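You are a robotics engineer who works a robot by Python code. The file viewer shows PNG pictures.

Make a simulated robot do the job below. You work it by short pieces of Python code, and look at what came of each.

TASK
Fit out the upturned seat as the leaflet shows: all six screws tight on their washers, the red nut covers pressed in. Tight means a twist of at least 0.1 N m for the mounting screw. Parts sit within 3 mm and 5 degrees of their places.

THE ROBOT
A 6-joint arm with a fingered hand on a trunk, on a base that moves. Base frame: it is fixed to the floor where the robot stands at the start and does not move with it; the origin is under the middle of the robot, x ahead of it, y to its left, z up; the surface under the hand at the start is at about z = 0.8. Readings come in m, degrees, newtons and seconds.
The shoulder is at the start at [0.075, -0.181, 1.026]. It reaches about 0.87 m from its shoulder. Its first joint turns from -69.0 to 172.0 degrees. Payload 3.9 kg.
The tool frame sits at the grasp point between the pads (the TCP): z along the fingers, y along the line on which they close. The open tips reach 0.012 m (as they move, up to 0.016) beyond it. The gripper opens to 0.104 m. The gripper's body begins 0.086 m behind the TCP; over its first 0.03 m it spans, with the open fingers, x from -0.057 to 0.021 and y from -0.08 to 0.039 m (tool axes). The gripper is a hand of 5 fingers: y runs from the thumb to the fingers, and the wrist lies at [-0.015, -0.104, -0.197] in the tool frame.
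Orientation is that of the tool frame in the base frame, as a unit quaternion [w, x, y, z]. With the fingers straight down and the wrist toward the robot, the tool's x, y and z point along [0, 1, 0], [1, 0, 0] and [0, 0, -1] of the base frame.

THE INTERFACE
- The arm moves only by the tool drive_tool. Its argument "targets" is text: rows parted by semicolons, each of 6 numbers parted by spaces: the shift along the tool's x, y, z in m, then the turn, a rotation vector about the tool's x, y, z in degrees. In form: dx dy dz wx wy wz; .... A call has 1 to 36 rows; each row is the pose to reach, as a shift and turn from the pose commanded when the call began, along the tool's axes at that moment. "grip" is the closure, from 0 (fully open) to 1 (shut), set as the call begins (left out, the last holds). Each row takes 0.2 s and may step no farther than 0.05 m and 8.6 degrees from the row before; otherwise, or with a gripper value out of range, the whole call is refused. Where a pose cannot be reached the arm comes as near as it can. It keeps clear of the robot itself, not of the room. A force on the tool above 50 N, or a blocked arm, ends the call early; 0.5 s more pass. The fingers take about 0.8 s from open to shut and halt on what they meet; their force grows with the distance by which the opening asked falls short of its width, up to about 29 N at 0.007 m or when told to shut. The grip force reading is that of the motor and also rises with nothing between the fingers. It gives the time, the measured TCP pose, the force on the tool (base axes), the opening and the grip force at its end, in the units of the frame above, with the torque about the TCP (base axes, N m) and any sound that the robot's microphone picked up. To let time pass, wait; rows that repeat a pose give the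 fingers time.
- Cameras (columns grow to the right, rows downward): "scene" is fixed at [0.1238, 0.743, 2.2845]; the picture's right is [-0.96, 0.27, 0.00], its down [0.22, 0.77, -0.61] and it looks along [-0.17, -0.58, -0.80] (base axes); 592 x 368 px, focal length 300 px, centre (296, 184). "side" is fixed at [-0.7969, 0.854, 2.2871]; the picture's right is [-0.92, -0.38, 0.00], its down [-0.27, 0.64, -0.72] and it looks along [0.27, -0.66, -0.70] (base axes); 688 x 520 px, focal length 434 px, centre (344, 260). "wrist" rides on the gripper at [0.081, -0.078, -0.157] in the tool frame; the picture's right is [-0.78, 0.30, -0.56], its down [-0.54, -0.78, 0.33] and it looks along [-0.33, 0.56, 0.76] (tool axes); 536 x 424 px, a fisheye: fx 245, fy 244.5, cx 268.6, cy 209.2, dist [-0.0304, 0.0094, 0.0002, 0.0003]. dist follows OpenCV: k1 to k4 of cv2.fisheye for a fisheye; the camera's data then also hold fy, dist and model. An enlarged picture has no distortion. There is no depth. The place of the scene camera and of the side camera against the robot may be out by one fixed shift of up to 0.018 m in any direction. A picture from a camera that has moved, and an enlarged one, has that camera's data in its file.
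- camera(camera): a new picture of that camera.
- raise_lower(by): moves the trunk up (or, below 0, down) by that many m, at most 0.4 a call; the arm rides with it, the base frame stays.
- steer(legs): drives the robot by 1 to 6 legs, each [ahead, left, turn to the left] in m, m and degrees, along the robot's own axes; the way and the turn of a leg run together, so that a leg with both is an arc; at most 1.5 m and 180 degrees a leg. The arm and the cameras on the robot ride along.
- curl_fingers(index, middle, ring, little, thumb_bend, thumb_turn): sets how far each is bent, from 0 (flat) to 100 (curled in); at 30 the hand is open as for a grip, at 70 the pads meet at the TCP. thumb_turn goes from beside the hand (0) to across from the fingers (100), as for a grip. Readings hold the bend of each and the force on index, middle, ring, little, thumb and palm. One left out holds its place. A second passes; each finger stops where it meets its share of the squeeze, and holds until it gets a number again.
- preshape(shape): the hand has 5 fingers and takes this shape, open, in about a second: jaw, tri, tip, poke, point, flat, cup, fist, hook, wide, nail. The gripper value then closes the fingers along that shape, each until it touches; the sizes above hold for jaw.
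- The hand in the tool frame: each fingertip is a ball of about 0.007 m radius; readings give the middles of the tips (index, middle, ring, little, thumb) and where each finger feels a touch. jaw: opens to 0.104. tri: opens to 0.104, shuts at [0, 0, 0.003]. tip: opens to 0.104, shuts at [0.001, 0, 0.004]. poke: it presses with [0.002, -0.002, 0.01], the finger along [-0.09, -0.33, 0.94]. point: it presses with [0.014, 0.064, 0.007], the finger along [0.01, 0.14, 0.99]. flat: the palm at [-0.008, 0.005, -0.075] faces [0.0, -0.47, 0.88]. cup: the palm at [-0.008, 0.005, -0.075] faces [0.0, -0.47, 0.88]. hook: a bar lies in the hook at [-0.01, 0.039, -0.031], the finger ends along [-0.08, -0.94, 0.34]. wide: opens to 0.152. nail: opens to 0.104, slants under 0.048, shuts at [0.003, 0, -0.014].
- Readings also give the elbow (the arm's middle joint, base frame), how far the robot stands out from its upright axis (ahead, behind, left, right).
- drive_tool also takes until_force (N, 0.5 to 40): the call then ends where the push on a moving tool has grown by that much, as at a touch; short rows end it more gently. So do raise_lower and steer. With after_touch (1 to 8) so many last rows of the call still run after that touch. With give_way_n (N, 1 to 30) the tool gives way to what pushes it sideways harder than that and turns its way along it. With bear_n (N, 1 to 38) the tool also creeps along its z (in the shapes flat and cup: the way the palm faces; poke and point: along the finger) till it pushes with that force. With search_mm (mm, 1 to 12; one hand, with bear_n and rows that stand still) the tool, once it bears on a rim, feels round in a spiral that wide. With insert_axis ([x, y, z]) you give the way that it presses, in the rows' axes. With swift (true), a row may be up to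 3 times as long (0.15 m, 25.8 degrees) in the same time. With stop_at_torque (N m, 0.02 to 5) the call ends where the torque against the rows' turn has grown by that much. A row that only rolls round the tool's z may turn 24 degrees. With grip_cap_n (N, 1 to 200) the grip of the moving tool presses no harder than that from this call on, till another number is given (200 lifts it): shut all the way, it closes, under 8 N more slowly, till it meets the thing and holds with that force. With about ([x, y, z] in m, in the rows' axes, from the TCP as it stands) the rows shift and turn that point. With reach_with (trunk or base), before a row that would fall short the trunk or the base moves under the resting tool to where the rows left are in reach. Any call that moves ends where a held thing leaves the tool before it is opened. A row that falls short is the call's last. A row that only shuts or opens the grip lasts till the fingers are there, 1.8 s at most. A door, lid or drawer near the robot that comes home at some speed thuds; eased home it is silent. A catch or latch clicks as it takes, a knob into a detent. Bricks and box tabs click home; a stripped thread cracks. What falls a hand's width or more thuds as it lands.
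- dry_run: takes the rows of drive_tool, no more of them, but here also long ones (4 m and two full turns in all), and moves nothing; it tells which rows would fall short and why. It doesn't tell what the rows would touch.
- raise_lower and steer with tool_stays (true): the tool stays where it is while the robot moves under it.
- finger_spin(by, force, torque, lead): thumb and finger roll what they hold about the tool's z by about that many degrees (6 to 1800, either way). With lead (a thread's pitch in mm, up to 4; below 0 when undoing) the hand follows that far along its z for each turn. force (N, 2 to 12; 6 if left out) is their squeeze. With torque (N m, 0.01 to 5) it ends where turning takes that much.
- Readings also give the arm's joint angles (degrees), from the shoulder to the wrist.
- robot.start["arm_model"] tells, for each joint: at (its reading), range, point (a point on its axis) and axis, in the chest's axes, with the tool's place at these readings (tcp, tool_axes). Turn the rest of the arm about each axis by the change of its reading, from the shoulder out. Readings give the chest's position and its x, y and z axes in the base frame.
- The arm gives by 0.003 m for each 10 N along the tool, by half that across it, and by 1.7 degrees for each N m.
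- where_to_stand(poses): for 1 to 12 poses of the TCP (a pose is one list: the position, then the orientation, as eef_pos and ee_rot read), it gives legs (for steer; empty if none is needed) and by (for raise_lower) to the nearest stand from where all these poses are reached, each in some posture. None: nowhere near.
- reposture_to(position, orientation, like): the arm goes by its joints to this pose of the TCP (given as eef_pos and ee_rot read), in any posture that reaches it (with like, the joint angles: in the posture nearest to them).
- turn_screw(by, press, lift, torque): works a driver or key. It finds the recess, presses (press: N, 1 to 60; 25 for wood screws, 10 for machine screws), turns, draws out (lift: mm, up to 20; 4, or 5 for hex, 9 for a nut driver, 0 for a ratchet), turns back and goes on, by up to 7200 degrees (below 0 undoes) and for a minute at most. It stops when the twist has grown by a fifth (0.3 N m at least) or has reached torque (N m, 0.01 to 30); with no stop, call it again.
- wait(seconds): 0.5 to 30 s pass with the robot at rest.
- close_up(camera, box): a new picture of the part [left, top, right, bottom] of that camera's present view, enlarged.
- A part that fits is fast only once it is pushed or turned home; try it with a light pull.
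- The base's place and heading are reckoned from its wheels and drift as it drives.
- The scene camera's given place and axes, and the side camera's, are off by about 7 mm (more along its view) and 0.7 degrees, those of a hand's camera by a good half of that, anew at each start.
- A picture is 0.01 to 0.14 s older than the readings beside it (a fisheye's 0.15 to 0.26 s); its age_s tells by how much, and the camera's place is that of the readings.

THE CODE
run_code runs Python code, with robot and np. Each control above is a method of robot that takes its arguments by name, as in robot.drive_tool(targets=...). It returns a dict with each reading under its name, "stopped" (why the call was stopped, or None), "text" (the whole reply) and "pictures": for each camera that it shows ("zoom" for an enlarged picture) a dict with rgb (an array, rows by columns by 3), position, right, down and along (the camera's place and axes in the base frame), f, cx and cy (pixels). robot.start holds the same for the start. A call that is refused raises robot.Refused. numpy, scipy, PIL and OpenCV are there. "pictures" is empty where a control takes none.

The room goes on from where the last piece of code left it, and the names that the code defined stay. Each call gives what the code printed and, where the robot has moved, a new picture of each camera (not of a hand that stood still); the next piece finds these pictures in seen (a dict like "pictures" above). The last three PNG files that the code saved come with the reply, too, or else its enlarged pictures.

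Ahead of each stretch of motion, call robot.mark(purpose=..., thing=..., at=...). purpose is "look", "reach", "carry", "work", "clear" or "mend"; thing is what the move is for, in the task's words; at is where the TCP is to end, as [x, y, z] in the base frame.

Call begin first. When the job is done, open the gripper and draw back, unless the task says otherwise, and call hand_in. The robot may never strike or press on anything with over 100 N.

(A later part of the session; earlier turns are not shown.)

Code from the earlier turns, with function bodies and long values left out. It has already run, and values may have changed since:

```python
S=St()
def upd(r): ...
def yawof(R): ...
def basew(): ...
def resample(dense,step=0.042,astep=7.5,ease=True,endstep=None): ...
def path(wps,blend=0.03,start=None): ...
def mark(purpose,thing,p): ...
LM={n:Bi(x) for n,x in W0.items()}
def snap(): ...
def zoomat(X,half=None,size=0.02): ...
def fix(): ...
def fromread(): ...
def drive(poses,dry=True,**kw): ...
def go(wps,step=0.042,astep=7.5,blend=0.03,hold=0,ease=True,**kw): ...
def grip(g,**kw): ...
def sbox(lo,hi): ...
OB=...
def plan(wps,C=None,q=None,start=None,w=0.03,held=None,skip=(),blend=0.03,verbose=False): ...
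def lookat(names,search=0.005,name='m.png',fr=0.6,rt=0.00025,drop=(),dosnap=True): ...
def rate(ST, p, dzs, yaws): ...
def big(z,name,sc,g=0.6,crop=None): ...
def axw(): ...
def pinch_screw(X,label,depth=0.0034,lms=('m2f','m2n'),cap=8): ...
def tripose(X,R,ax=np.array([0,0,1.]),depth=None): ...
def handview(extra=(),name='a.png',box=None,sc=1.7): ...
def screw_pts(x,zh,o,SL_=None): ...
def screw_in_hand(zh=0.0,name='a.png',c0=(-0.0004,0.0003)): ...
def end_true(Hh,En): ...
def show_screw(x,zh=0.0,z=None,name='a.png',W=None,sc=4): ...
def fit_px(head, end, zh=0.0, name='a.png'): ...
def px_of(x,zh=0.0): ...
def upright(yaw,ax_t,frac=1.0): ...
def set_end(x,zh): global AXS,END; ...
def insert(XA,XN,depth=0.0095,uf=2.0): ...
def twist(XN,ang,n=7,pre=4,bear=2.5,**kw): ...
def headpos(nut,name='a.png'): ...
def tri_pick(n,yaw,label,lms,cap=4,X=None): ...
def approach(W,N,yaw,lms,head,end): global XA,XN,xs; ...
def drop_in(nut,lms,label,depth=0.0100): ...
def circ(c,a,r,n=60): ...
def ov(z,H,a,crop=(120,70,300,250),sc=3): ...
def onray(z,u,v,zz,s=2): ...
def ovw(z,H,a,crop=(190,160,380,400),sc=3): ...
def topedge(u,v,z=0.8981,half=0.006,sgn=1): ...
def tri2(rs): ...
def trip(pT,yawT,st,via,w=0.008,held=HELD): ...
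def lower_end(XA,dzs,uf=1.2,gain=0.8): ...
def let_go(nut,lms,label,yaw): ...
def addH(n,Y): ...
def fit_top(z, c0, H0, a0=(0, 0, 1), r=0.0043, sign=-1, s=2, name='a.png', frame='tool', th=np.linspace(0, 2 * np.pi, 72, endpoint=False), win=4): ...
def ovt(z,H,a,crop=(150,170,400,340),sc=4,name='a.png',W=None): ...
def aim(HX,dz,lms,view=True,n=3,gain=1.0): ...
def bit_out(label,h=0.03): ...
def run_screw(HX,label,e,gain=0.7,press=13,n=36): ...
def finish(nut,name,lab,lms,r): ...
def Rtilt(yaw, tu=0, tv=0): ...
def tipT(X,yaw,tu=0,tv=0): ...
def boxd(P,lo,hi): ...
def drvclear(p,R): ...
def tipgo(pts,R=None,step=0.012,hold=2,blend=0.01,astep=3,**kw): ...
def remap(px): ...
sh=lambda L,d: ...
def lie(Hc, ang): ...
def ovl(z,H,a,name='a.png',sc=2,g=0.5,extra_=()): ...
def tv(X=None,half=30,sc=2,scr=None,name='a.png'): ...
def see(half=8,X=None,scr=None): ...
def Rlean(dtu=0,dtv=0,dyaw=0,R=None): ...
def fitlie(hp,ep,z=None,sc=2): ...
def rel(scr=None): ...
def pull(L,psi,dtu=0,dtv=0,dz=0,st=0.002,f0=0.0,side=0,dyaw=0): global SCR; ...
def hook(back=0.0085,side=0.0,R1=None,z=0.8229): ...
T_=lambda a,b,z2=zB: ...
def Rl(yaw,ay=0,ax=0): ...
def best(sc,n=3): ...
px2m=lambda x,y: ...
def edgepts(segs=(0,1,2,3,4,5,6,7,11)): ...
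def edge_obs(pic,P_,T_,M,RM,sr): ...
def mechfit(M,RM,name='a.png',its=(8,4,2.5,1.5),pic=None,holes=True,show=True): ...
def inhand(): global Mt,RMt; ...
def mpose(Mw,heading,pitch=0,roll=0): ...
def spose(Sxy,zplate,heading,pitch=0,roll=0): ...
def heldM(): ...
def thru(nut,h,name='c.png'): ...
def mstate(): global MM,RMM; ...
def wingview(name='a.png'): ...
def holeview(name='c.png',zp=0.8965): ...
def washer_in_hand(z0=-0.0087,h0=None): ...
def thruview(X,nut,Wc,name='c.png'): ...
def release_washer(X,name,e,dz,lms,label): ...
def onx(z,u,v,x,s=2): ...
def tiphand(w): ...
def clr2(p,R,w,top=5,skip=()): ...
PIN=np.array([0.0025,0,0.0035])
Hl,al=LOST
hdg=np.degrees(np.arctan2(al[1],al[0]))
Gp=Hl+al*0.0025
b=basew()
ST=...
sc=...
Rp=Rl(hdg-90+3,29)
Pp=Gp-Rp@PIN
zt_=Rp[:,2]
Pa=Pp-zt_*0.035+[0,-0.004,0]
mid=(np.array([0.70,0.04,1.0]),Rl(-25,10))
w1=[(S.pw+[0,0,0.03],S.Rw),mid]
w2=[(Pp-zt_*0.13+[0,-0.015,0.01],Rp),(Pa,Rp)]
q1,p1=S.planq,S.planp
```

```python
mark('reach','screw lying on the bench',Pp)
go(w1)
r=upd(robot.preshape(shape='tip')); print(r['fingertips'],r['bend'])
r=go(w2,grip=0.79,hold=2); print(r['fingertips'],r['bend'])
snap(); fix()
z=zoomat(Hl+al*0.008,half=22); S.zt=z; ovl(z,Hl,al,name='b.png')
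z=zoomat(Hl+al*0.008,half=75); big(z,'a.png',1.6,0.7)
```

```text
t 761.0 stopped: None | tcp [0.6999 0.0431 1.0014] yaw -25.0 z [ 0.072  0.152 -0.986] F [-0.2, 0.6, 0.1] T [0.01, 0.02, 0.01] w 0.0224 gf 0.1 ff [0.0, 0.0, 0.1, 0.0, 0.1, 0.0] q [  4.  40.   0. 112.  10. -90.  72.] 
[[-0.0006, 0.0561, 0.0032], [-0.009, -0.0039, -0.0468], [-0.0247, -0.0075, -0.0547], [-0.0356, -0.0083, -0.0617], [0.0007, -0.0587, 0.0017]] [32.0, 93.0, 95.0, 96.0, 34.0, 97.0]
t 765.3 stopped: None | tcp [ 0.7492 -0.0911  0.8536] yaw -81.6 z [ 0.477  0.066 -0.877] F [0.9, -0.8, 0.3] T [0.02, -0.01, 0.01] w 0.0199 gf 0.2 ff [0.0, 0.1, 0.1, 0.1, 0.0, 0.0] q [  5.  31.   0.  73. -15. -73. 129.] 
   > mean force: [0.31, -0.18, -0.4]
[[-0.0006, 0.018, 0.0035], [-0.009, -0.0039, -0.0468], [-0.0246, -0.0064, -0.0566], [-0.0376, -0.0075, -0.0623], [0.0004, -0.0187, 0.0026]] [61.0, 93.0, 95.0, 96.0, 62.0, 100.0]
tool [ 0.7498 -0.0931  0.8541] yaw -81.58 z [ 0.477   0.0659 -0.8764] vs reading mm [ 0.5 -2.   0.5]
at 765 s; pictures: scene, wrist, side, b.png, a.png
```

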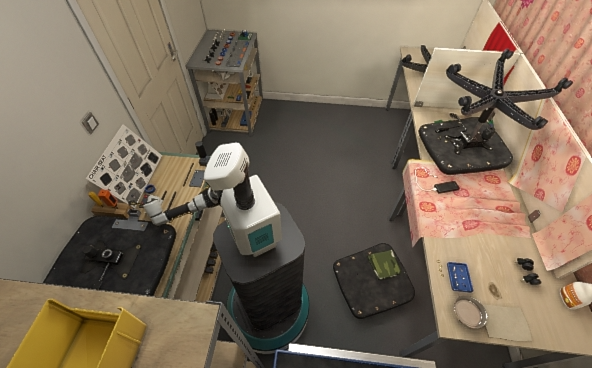

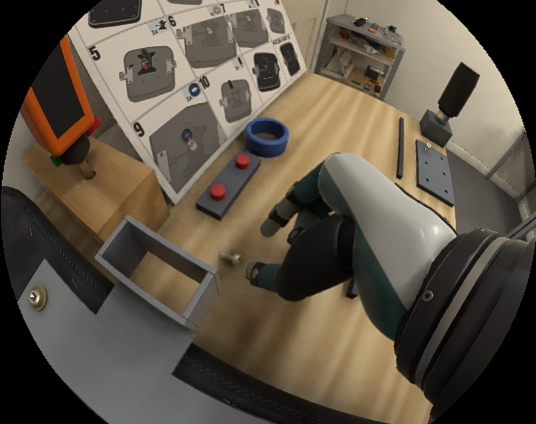

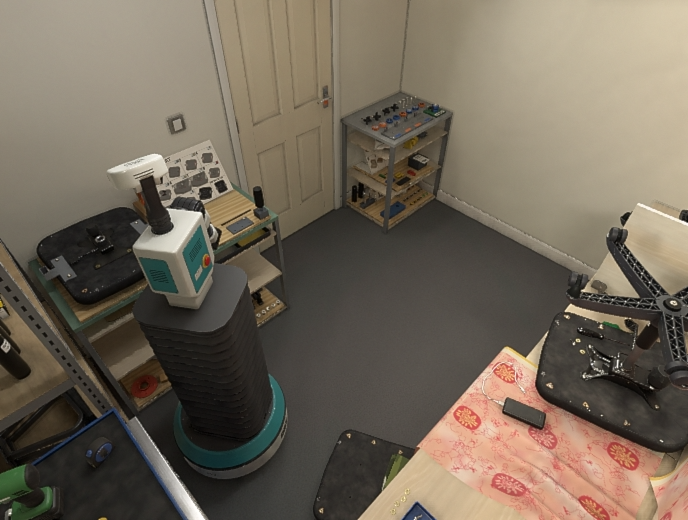

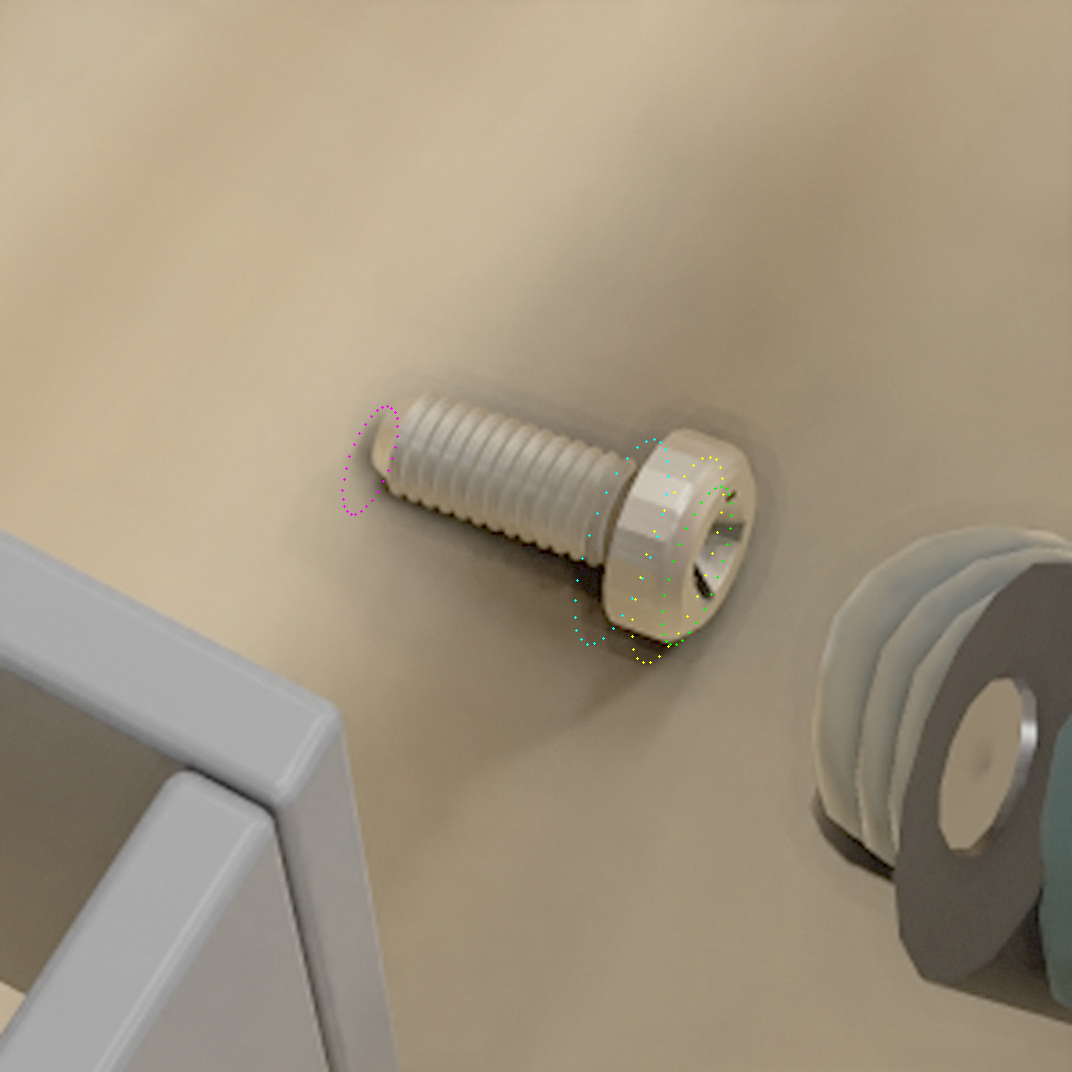

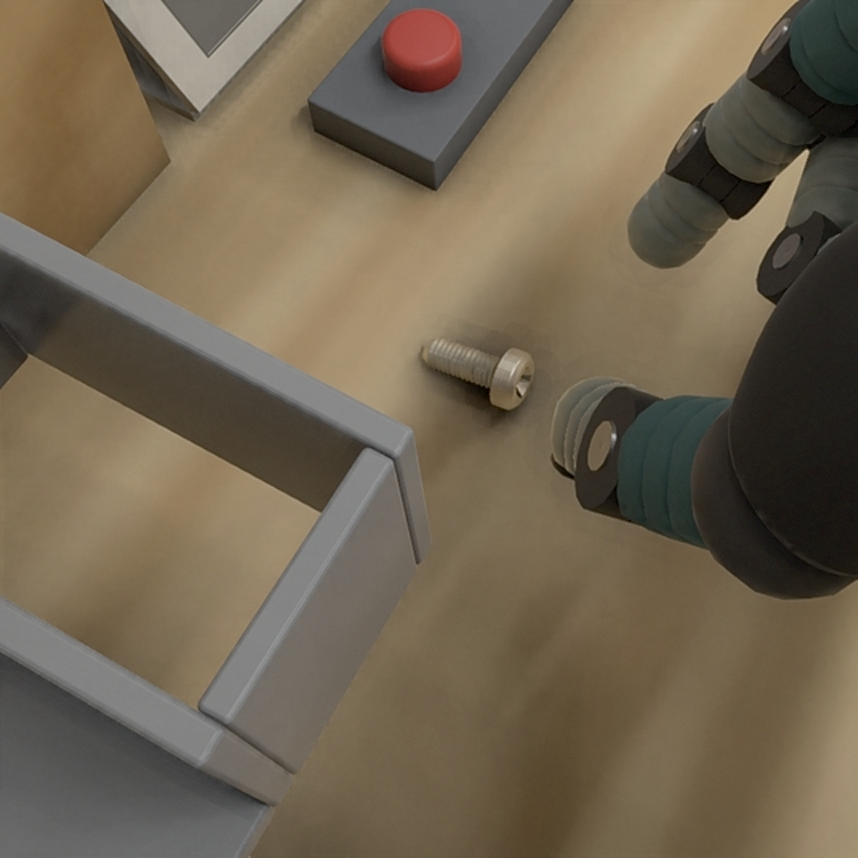

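```python
zb=z
lookat(['HRf2'],dosnap=False)
Hl,al=fitlie((724,548),(396,446)); ovl(S.zt,Hl,al,name='b.png')
for n,px,x in [('tIP',(603,445),0.0095),('iDIP',(688,138),0.007),('iPIP',(775,38),0.008),('tMCP',(790,490),0.0)]: print(n,(onx(zb,*px,x,1.6)*1000).round(1))
for px,zz in [((410,430),0.93),((428,560),0.893),((298,772),0.893),((222,725),0.93)]: print(px,onray(zb,*px,zz,1.6).round(4))
```

```text
HRf2 [-0.8 -2. ] r4.31 f0.94 | 
used ['HRf2'] | cmd [ 0.7498 -0.0931  0.8541]
dc [0.03 6.74 2.34 4.3  6.85 2.42] sd [0.42 0.35 0.77 0.88 0.75 1.12] rms mm 0.06 tips [1.7 0.5 1.1] T [ 1.6 -4.1  0.   0.  -0.1 16.5]
 view 239 dv [ 0.07  1.04  0.5   1.04 -0.49  0.83] rms 0.00 1
tool [ 0.7501 -0.0915  0.8545] yaw -81.51 z [ 0.4773  0.0674 -0.8761] vs reading mm [ 0.8 -0.8  0.9]
head [ 0.7677 -0.0837  0.8202] heading 6.9 len 19.3
tIP [  9.5 -30.6 -19. ]
iDIP [ 7.  28.2 -6.3]
iPIP [  8.   39.5 -26.3]
tMCP [  0.  -35.7 -48.1]
(410, 430) [ 0.7545 -0.0366  0.93  ]
(428, 560) [ 0.7541 -0.0353  0.893 ]
(298, 772) [ 0.7546 -0.0127  0.893 ]
(222, 725) [ 0.7545 -0.0123  0.93  ]
at 765 s; pictures: m.png, b.png
```

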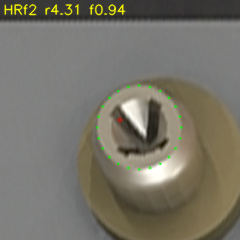

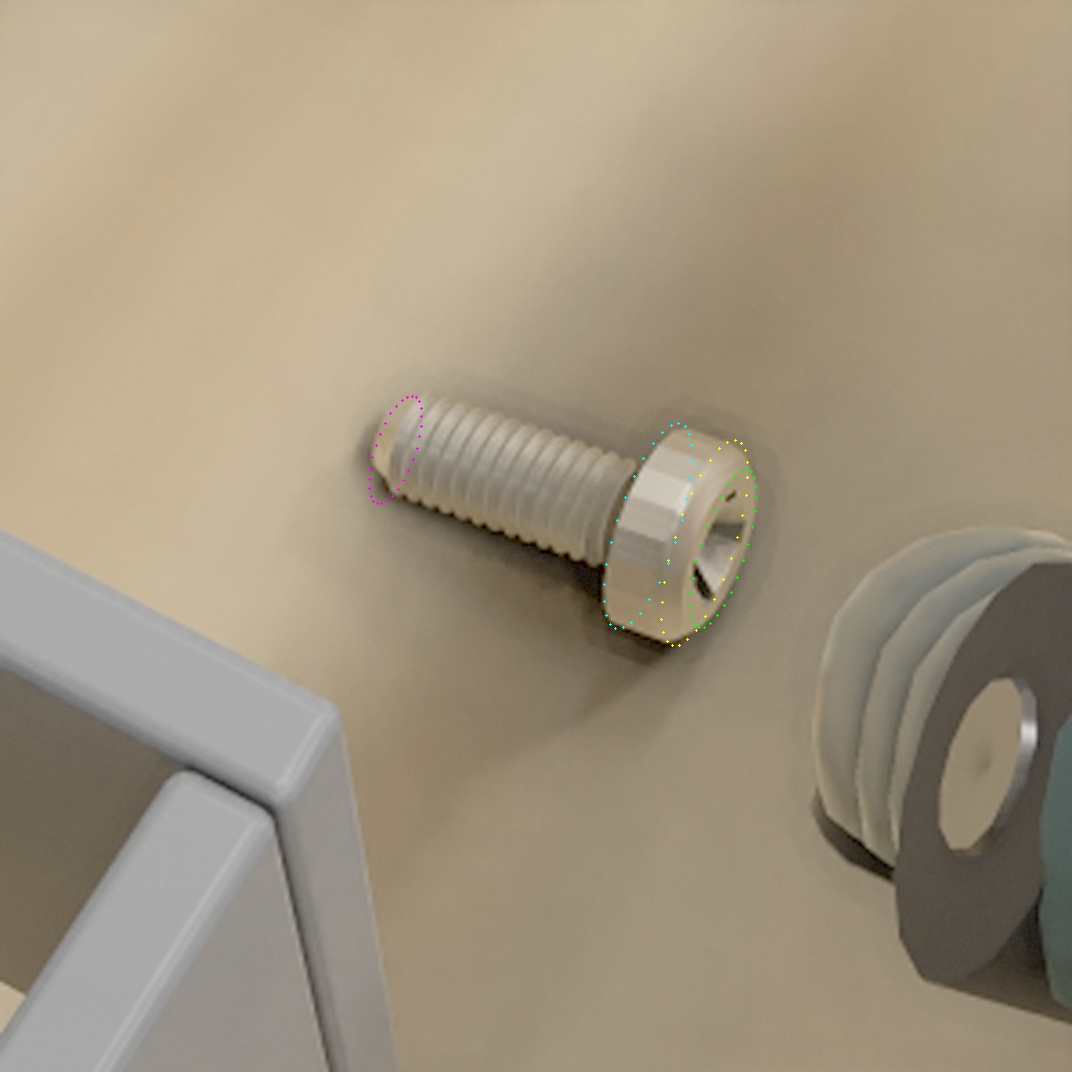

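```python
OB['tubeR']=sbox([0.7535,-0.0372,0.888],[0.815,0.0,0.934])
PIN=np.array([0.0,-0.0003,0.0033])
Rp=Rl(-81.8,31); Gp=Hl+al*0.0025; Gp[2]=0.8145+0.0078; Pp=Gp-Rp@PIN
print(clr2(Pp,Rp,0.011))
go([(Pp-Rp[:,2]*0.012,Rp),(Pp+[0,0,0.002],Rp)],step=0.012,blend=0.004,hold=2)
snap(); lookat(['HRf2'],dosnap=False)
z=zoomat(Hl+al*0.006,half=26); S.zt=z; ovl(z,Hl,al,name='b.png',extra_=[(S.pw+S.Rw@np.array(t),(255,0,0)) for t in (S.r['fingertips'][0],S.r['fingertips'][4])])
```

```text
rail 7.1(rPIP), tubeR 8.6(tMCP), table 14.0(iDIP), seat 15.8(wr), covh 25.0(itip)
t 766.8 stopped: None | tcp [ 0.7668 -0.0843  0.8284] yaw -81.6 z [ 0.509  0.071 -0.858] F [-0.8, 0.0, -0.4] T [-0.01, -0.02, -0.01] w 0.0199 gf 0.1 ff [0.0, 0.0, 0.0, 0.1, 0.0, 0.0] q [ 10.  28.   0.  62. -21. -65. 132.] 
   > mean force: [0.79, 0.38, 0.18]
HRf2 [ 1.3 -0.8] r4.33 f0.96 | 
used ['HRf2'] | cmd [ 0.7685 -0.0839  0.8271]
dc [0.08 6.76 2.29 4.31 6.85 2.4 ] sd [0.41 0.35 0.77 0.88 0.75 1.12] rms mm 0.06 tips [1.7 0.6 1.1] T [ 1.4 -4.   0.   0.  -0.1 16.6]
 view 240 dv [-0.57  0.68 -0.34  0.34  0.64  0.71] rms 0.00 1
tool [ 0.768  -0.084   0.8276] yaw -81.56 z [ 0.5102  0.0716 -0.8571] vs reading mm [ 1.3  0.2 -0.8]
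at 767 s; pictures: scene, wrist, side, m.png, b.png
```

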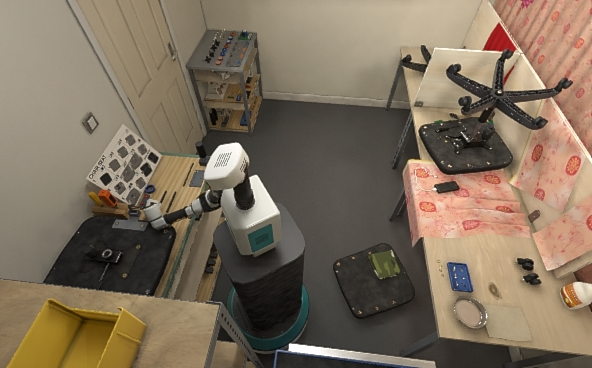

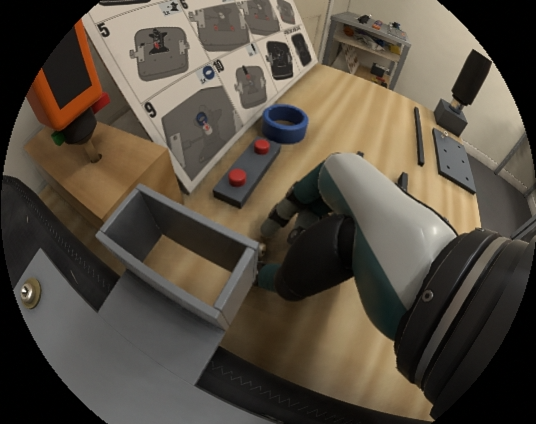

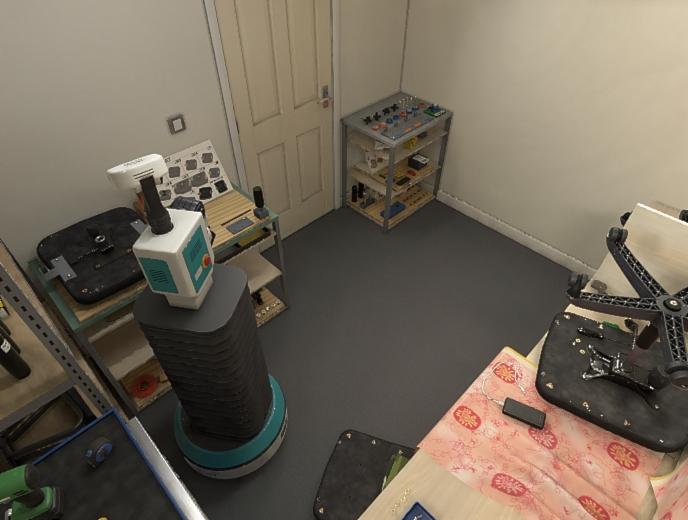

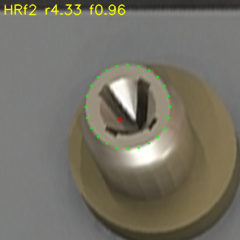

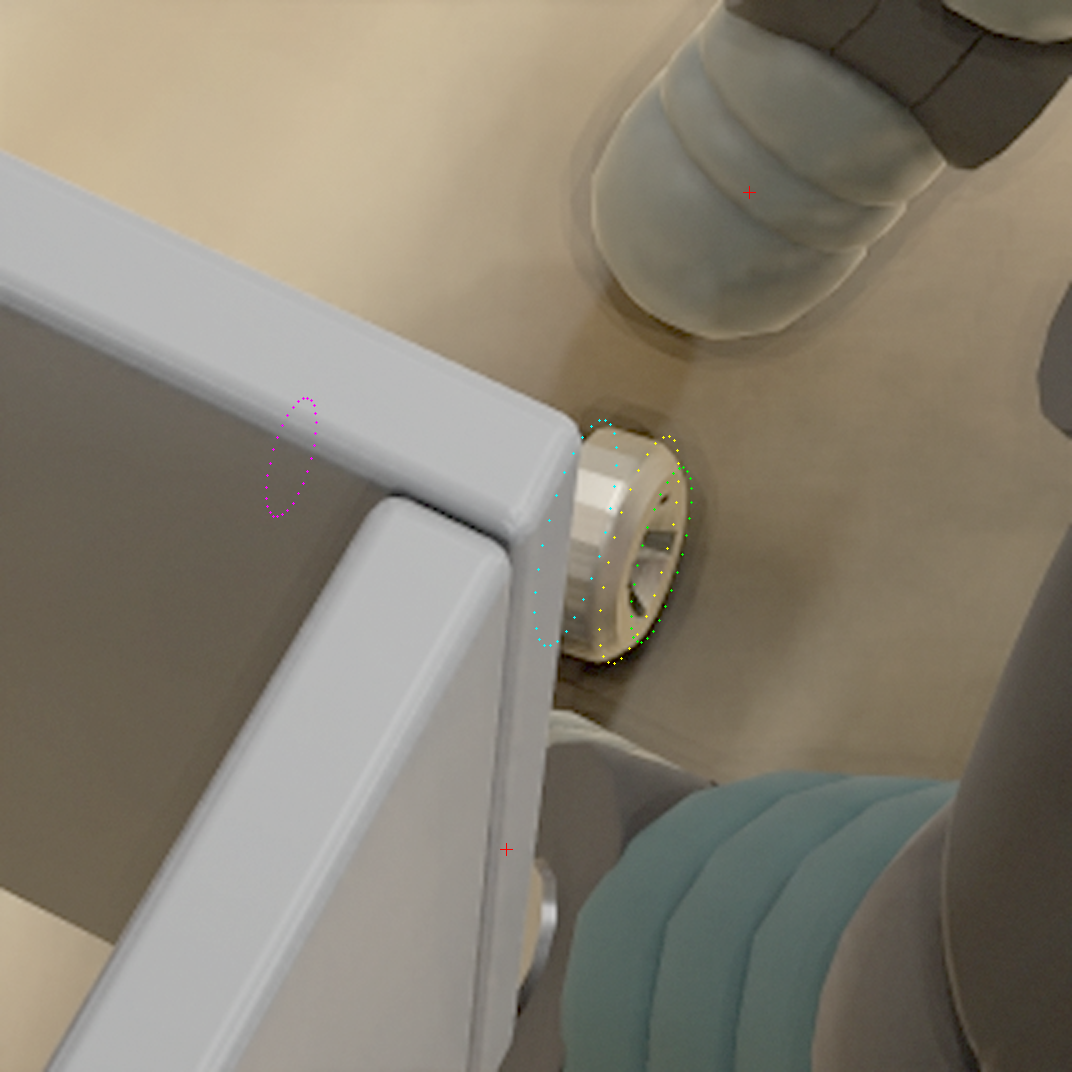

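```python
p0=S.pw.copy(); R0=S.Rw.copy()
drive([(np.array([0.768,-0.0839,z]),R0) for z in (0.8262,0.8252,0.8248,0.8248)],dry=False,until_force=2.0)
r=grip(1.0,grip_cap_n=4); print(r['fingertips'])
snap(); fix()
z=zoomat(Hl+al*0.006,half=26); S.zt=z; ovl(z,Hl,al,name='b.png',extra_=[(S.pw+S.Rw@np.array(t),(255,0,0)) for t in (S.r['fingertips'][0],S.r['fingertips'][4])])
```

```text
t 767.9 stopped: stopped in row 3: the force on the tool changed by as much as was asked; the commanded pose now lies on the row's line, as far along as the tool got | tcp [ 0.7671 -0.0835  0.8275] yaw -81.6 z [ 0.509  0.071 -0.858] F [0.4, -0.3, -0.1] T [0.01, -0.01, -0.02] w 0.0203 gf 0.0 ff [0.1, 0.0, 0.0, 0.1, 0.0, 0.0] q [ 10.  28.   0.  62. -21. -65. 132.] 
   > stopped in row 3: the force on the tool changed by as much as was asked; the commanded pose now lies on the row's line, as far along as the tool got
t 769.2 stopped: None | tcp [ 0.7674 -0.0808  0.831 ] yaw -81.3 z [ 0.512  0.074 -0.856] F [0.3, 2.0, 6.6] T [0.02, 0.0, 0.0] w 0.0 gf 3.9 ff [3.5, 0.1, 0.0, 0.1, 5.4, 0.1] q [ 10.  28.   0.  62. -21. -65. 132.] 
   > mean force: [-0.12, -0.04, 1.92]
   > touch: [[-0.0014, -0.0003, 0.0075], -, -, -, [-0.001, -0.005, 0.0069]]
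[[0.0022, 0.0028, 0.0037], [-0.0089, -0.0051, -0.0517], [-0.0241, -0.0074, -0.0595], [-0.0363, -0.0077, -0.066], [0.0013, -0.0084, 0.0037]]
tool [ 0.77   -0.0839  0.8319] yaw -81.49 z [ 0.5141  0.0712 -0.8548] vs reading mm [ 2.5 -3.1  0.9]
at 769 s; pictures: scene, wrist, side, b.png
```

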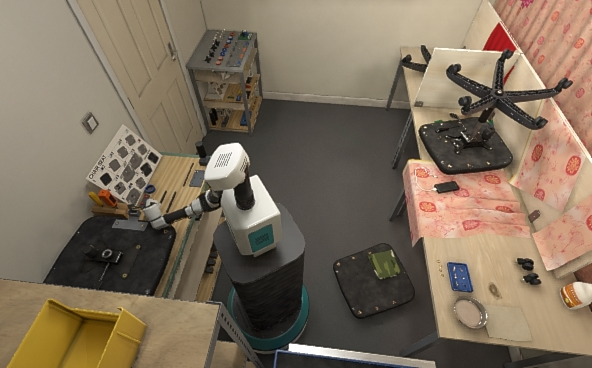

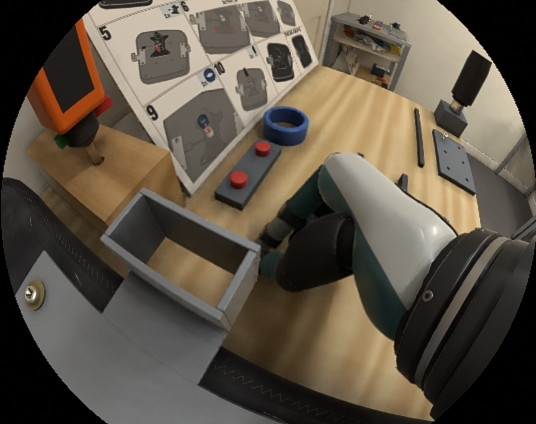

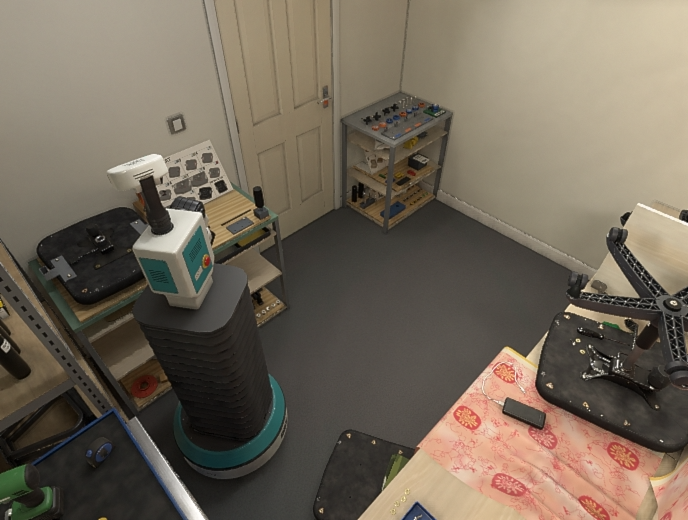

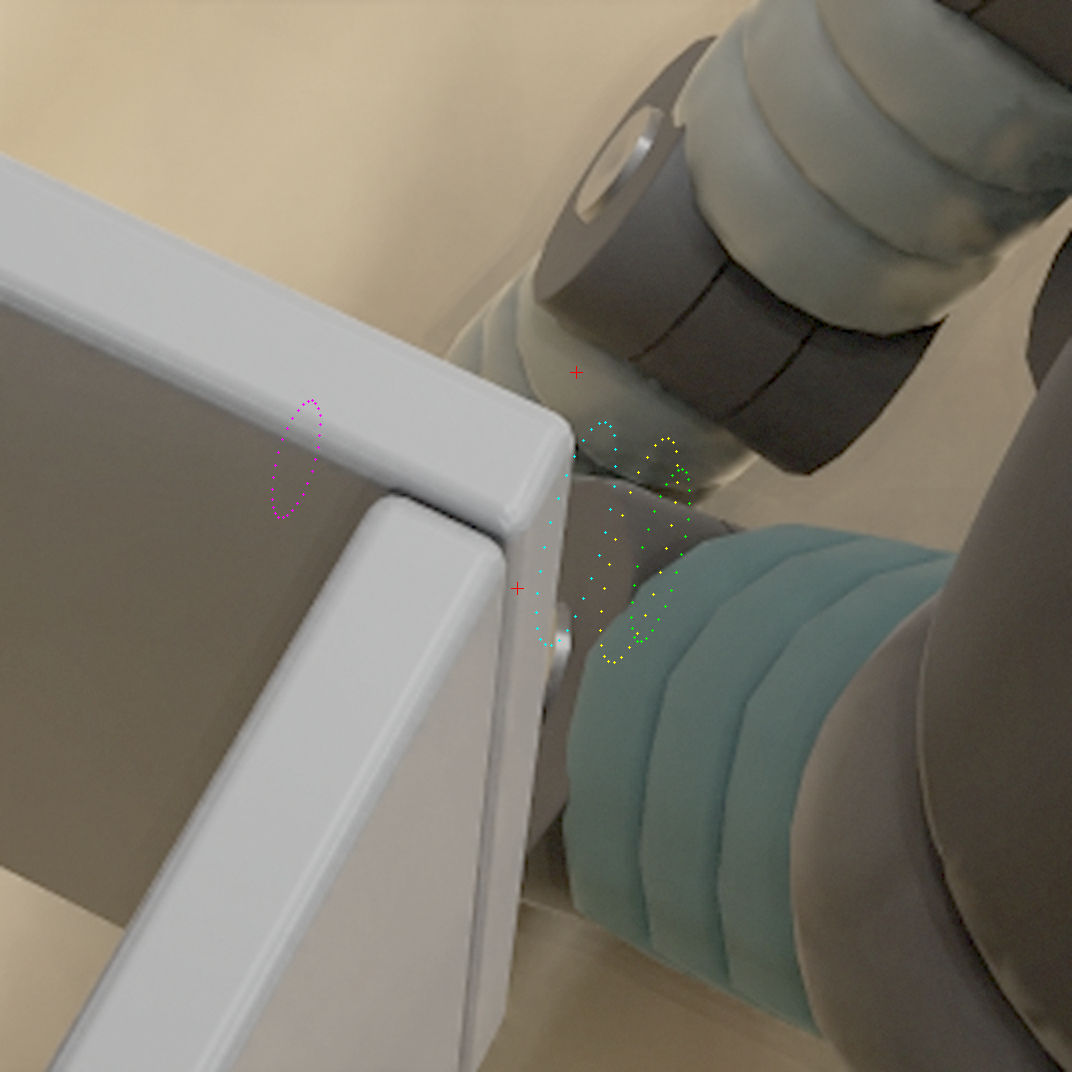

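```python
fromread(); p0=S.pw.copy(); R0=Rp
mark('mend','screw lying on the bench',p0+[-0.008,-0.002,0.016])
drive([(p0+[0,0,0.003],R0),(p0+[-0.001,0,0.006],R0)],dry=False)
drive([(p0+[-0.005,-0.003,0.011],R0),(p0+[-0.009,-0.006,0.014],R0),(p0+[-0.009,-0.006,0.014],R0),(p0+[-0.009,-0.006,0.014],R0)],dry=False,grip=0.79)
snap(); lookat(['HRf2'],dosnap=False)
z=zoomat(Hl+al*0.008,half=26); S.zt=z; ovl(z,Hl,al,name='b.png',extra_=[(S.pw+S.Rw@np.array(t),(255,0,0)) for t in (S.r['fingertips'][0],S.r['fingertips'][4])])
```

```text
t 770.3 stopped: None | tcp [ 0.7667 -0.0842  0.8338] yaw -82.0 z [ 0.507  0.075 -0.858] F [-0.2, -0.8, 1.2] T [0.01, -0.01, -0.01] w 0.0 gf 2.5 ff [0.1, 0.1, 0.0, 0.0, 0.0, 0.0] q [ 10.  29.   0.  64. -19. -66. 131.] 
t 771.6 stopped: None | tcp [ 0.7574 -0.0896  0.8417] yaw -81.9 z [ 0.507  0.076 -0.859] F [-0.7, 0.2, -0.1] T [0.0, 0.0, 0.02] w 0.0208 gf 0.1 ff [0.0, 0.0, 0.1, 0.0, 0.1, 0.1] q [  7.  30.   0.  68. -17. -69. 131.] 
   > mean force: [-0.39, 0.05, 0.57]
HRf2 [1.9 0.1] r4.36 f0.97 | 
used ['HRf2'] | cmd [ 0.7584 -0.0868  0.845 ]
dc [0.12 6.76 2.25 4.33 6.84 2.38] sd [0.41 0.35 0.77 0.88 0.75 1.12] rms mm 0.06 tips [1.8 0.6 1.1] T [ 1.3 -3.9  0.  -0.  -0.  16.5]
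 view 242 dv [-0.68  0.18 -0.64 -0.1   1.05  0.41] rms 0.00 1
tool [ 0.759  -0.0908  0.8417] yaw -82.00 z [ 0.508   0.0746 -0.8581] vs reading mm [ 1.8 -1.2  0.1]
at 772 s; pictures: scene, wrist, side, m.png, b.png
```

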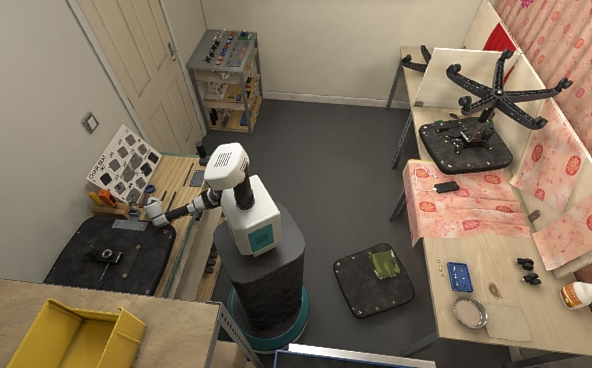

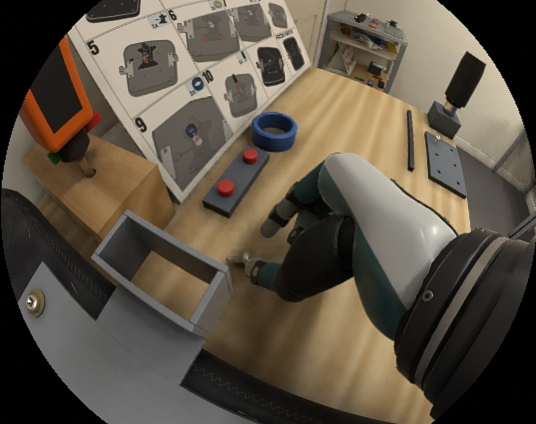

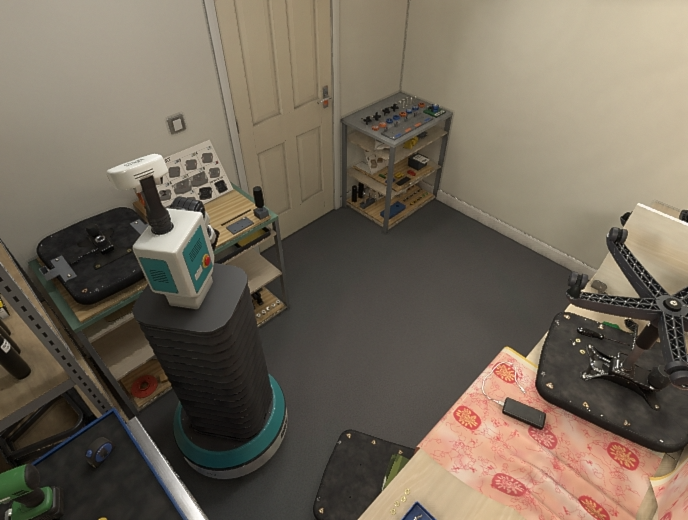

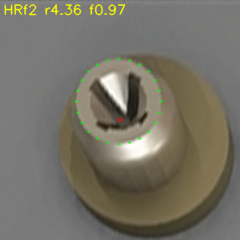

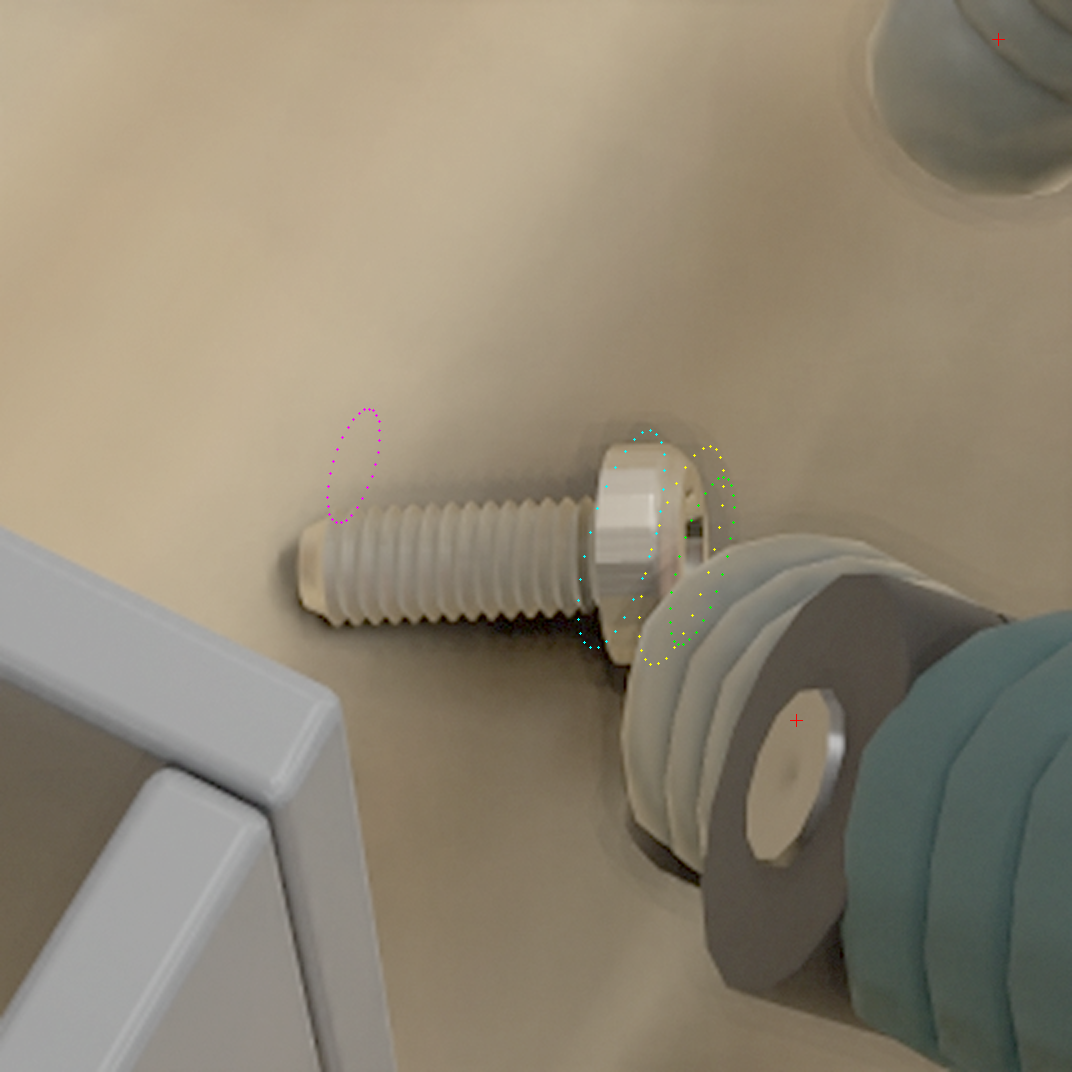

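```python
Hl,al=fitlie((697,550),(312,569)); ovl(S.zt,Hl,al,name='b.png'); hdg=np.degrees(np.arctan2(al[1],al[0]))
Gp=Hl+al*0.0025; Gp[2]=0.8145+0.0065
for ay in(26,28,31,33):
    R=Rl(hdg-90,ay); print(ay,clr2(Gp-R@PIN,R,0.011,top=4))
```

```text
head [ 0.7682 -0.0841  0.8202] heading 26.6 len 19.7
26 rail 9.9(rDIP), table 13.0(iDIP), tubeR 17.3(tMCP), covh 19.5(iDIP)
28 rail 8.2(rDIP), table 12.9(iDIP), tubeR 19.3(tMCP), covh 19.9(iDIP)
31 rail 5.7(rDIP), table 12.7(iDIP), covh 20.4(iDIP), tubeR 22.3(tMCP)
33 rail 4.0(rDIP), table 12.5(iDIP), covh 20.7(iDIP), tubeR 24.4(tMCP)
at 772 s; pictures: b.png
```

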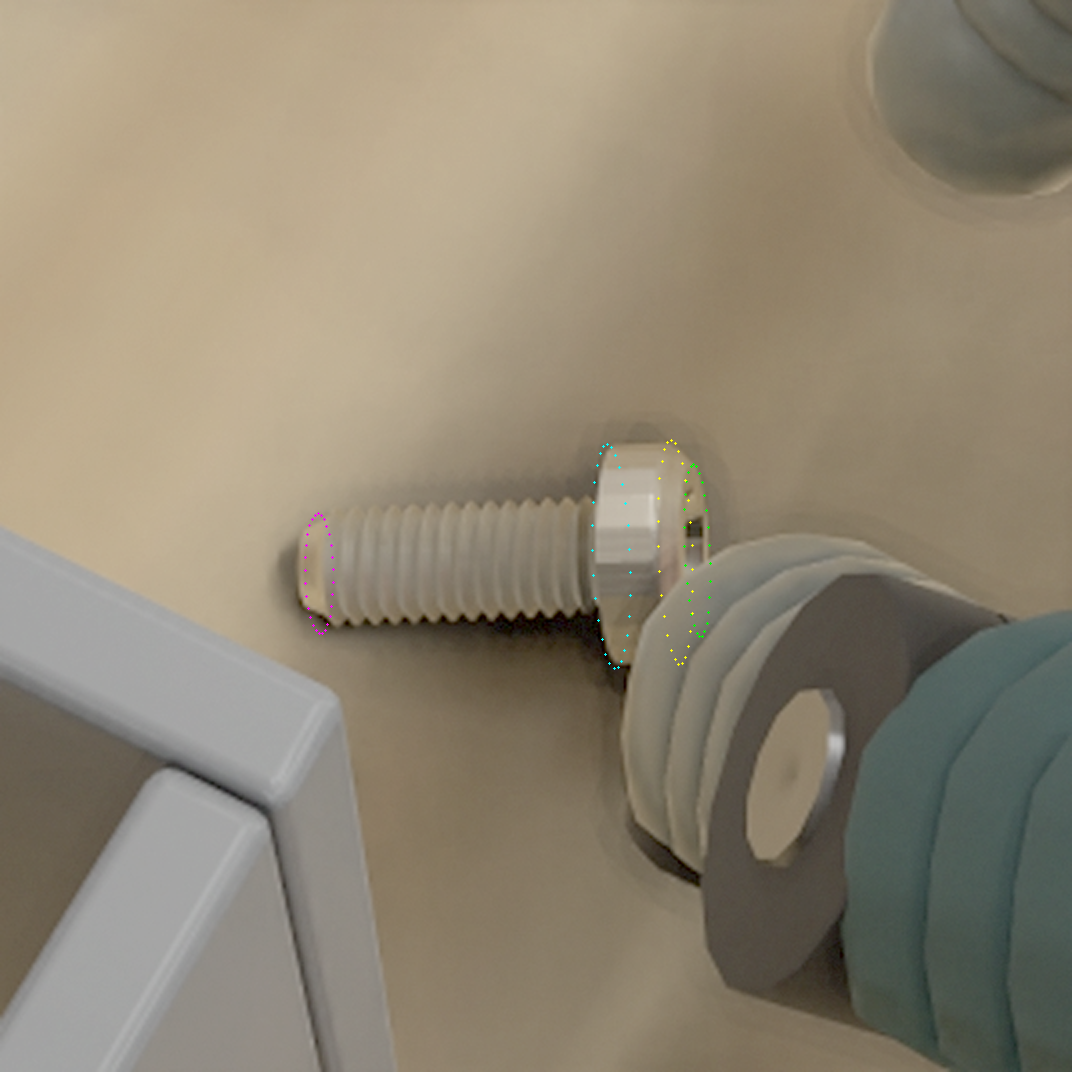

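```python
Rp=Rl(hdg-90,30); PINV=PIN+[0.0008,0,0]
Gp=Hl+al*0.0025; Gp[2]=0.8145+0.007; Pp=Gp-Rp@PINV
mark('reach','screw lying on the bench',Pp)
go([(Pp+[-0.002,-0.001,0.012],Rp),(Pp+[0,0,0.002],Rp)],step=0.01,astep=5,blend=0.003,hold=2)
snap(); lookat(['HRf2'],dosnap=False)
def tipsw(): return [(S.pw+S.Rw@np.array(t),(255,0,0)) for t in (S.r['fingertips'][0],S.r['fingertips'][4])]
z=zoomat(Hl+al*0.006,half=26); S.zt=z; ovl(z,Hl,al,name='b.png',extra_=tipsw()); print('want',Pp)
```

```text
t 773.8 stopped: None | tcp [ 0.7662 -0.0828  0.8272] yaw -63.7 z [ 0.45   0.223 -0.865] F [-1.3, -0.8, 3.7] T [0.04, 0.02, -0.03] w 0.0198 gf 0.1 ff [0.0, 0.0, 0.0, 0.0, 3.5, 0.0] q [  3.  33.   0.  68. -12. -52. 119.] 
   > mean force: [-0.69, -0.26, 2.33]
   > touch: [-, -, -, -, [-0.0052, -0.019, 0.0124]]
HRf2 [ 0.  -1.3] r4.47 f0.39 | 
used [] | cmd [ 0.7685 -0.0843  0.826 ]
tool [ 0.769  -0.0833  0.827 ] yaw -63.60 z [ 0.4524  0.2265 -0.8626] vs reading mm [ 2.8 -0.6 -0.2]
want [ 0.7685 -0.0843  0.824 ]
at 774 s; pictures: scene, wrist, side, m.png, b.png
```

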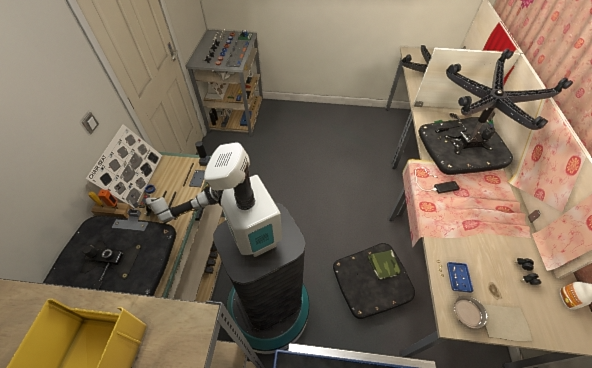

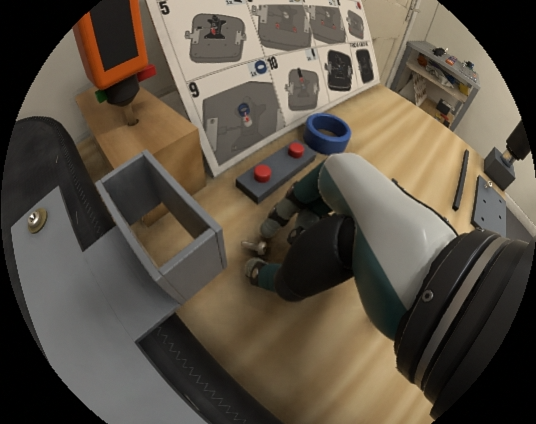

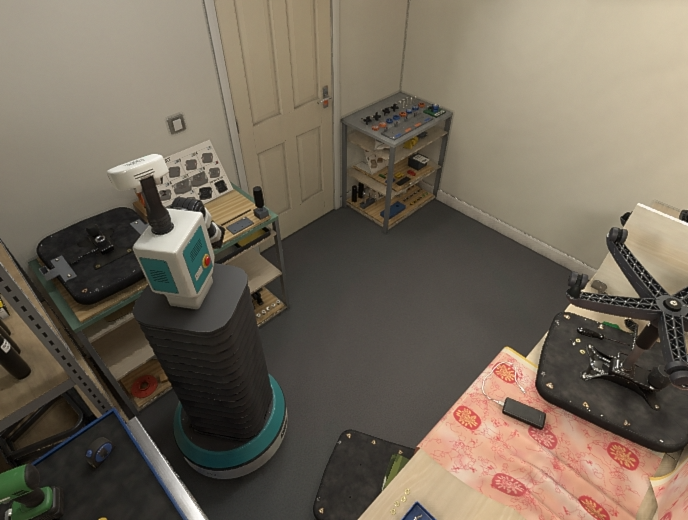

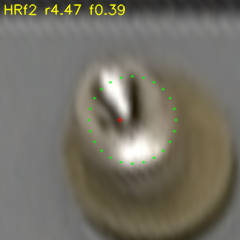

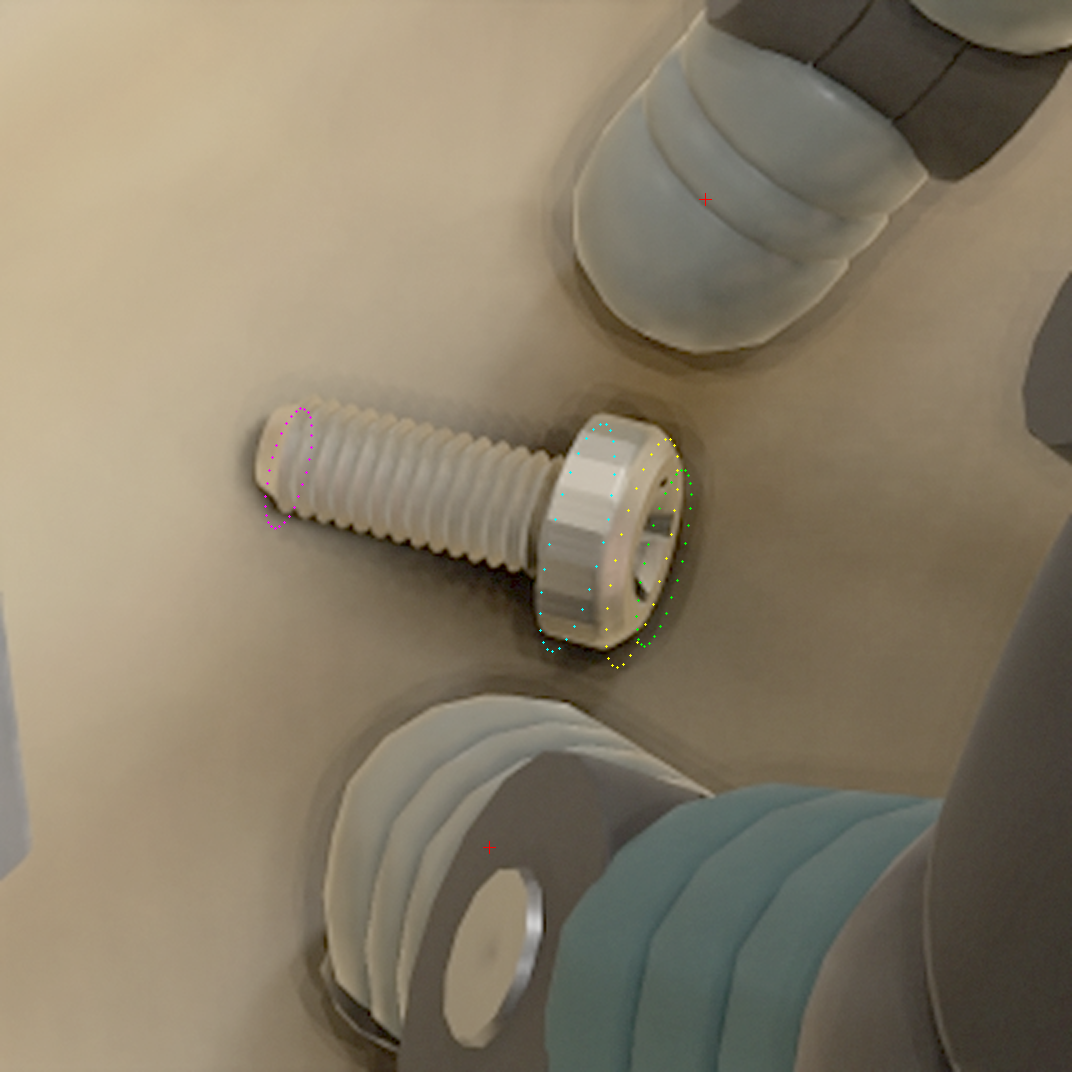

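```python
Hl,al=fitlie((655,545),(280,457)); hdg=np.degrees(np.arctan2(al[1],al[0]))
def tiphand(w):
    if S.r['shape']=='nail' or FORCE_NAIL:
        f=[('itip',(0.0035,w+0.007,-0.0134),0.007),('ttip',(0.003,-w-0.008,-0.015),0.0075),('iDIP',(0.0035,w+0.019,-0.023),0.009),('iPIP',(0.004,w+0.034,-0.0405),0.010),('tIP',(0.003,-w-0.033,-0.027),0.012),('tMCP',(0.003,-w-0.038,-0.06),0.014)]
    else: f=[('itip',(0.0,w+0.007,0.004),0.007),('ttip',(0.001,-w-0.007,0.003),0.0075),('iDIP',(0.0,w+0.017,-0.006),0.009),('iPIP',(0.0,w+0.028,-0.026),0.010),('tIP',(0.001,-w-0.02,-0.019),0.012),('tMCP',(0.001,-w-0.026,-0.05),0.014)]
    return f+[('iMCP',(0.004,0.028,-0.075),0.014),('mPIP',(-0.010,0.0296,-0.032),0.0095),('mDIP',(-0.010,0.003,-0.031),0.009),('rPIP',(-0.027,0.0217,-0.039),0.0095),('rDIP',(-0.027,-0.003,-0.038),0.009),('lPIP',(-0.042,0.012,-0.05),0.009),('lDIP',(-0.039,-0.006,-0.048),0.008),('lMCP',(-0.045,0.02,-0.085),0.013),
     ('tMC',(0.003,-0.040,-0.075),0.019),('tMC2',(0.0,-0.035,-0.098),0.021),('heel',(0.0,-0.058,-0.118),0.022),('heel2',(-0.03,-0.058,-0.118),0.022),('wr',(-0.015,-0.07,-0.15),0.043),('wr2',(-0.015,-0.104,-0.197),0.045),('cam',(0.078,-0.085,-0.165),0.03)]
FORCE_NAIL=True
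PINN=np.array([0.0033,-0.0008,-0.0142])
Gp=Hl+al*0.0026; Gp[2]=0.8145+0.0085
for ay in(18,20,22,24):
    R=Rl(hdg-90,ay); print(ay,clr2(Gp-R@PINN,R,0.011,top=4))
Rp=Rl(hdg-90,21); Pr=np.array([0.750,-0.103,0.858])
print('retreat',clr2(Pr,Rp,0.04,top=4)); FORCE_NAIL=False; print('retreat',clr2(Pr,Rp,0.045,top=4))
Pp=Gp-Rp@PINN
print(plan([(Pr,Rp),(Pp+[0,0,0.02],Rp),(Pp,Rp)],w=0.011,skip=('tubeR','table','rail')))
```

```text
head [ 0.769  -0.0842  0.8202] heading 27.6 len 19.3
18 rail 5.6(lDIP), table 7.9(iDIP), tubeR 8.4(tMC), covh 14.4(iDIP)
20 rail 3.8(lDIP), table 7.8(iDIP), tubeR 10.4(tMC), covh 14.6(iDIP)
22 rail 2.0(lDIP), table 7.7(iDIP), tubeR 12.4(tMC), covh 14.9(iDIP)
24 rail 0.1(lPIP), table 7.6(iDIP), tubeR 14.4(tMC), covh 15.1(iDIP)
retreat seat 29.5(tIP), tubeR 31.7(tIP), rail 46.3(rDIP), cov1 47.8(itip)
retreat tubeR 30.0(tIP), covh 34.6(itip), cov1 34.6(itip), seat 35.2(tMCP)
n 5 margin 53 err 0.0000 elbow_z 1.06 maxdq 8 det -26..-24 q [ 12.  31.   0.  57. -11. -54. 107.]
    seat -0.001(arm6@4), covh 0.017(hand3@4), cov1 0.019(hand3@4), rail2 0.039(hand9@4)
at 774 s; pictures: none, as the robot has not moved
```

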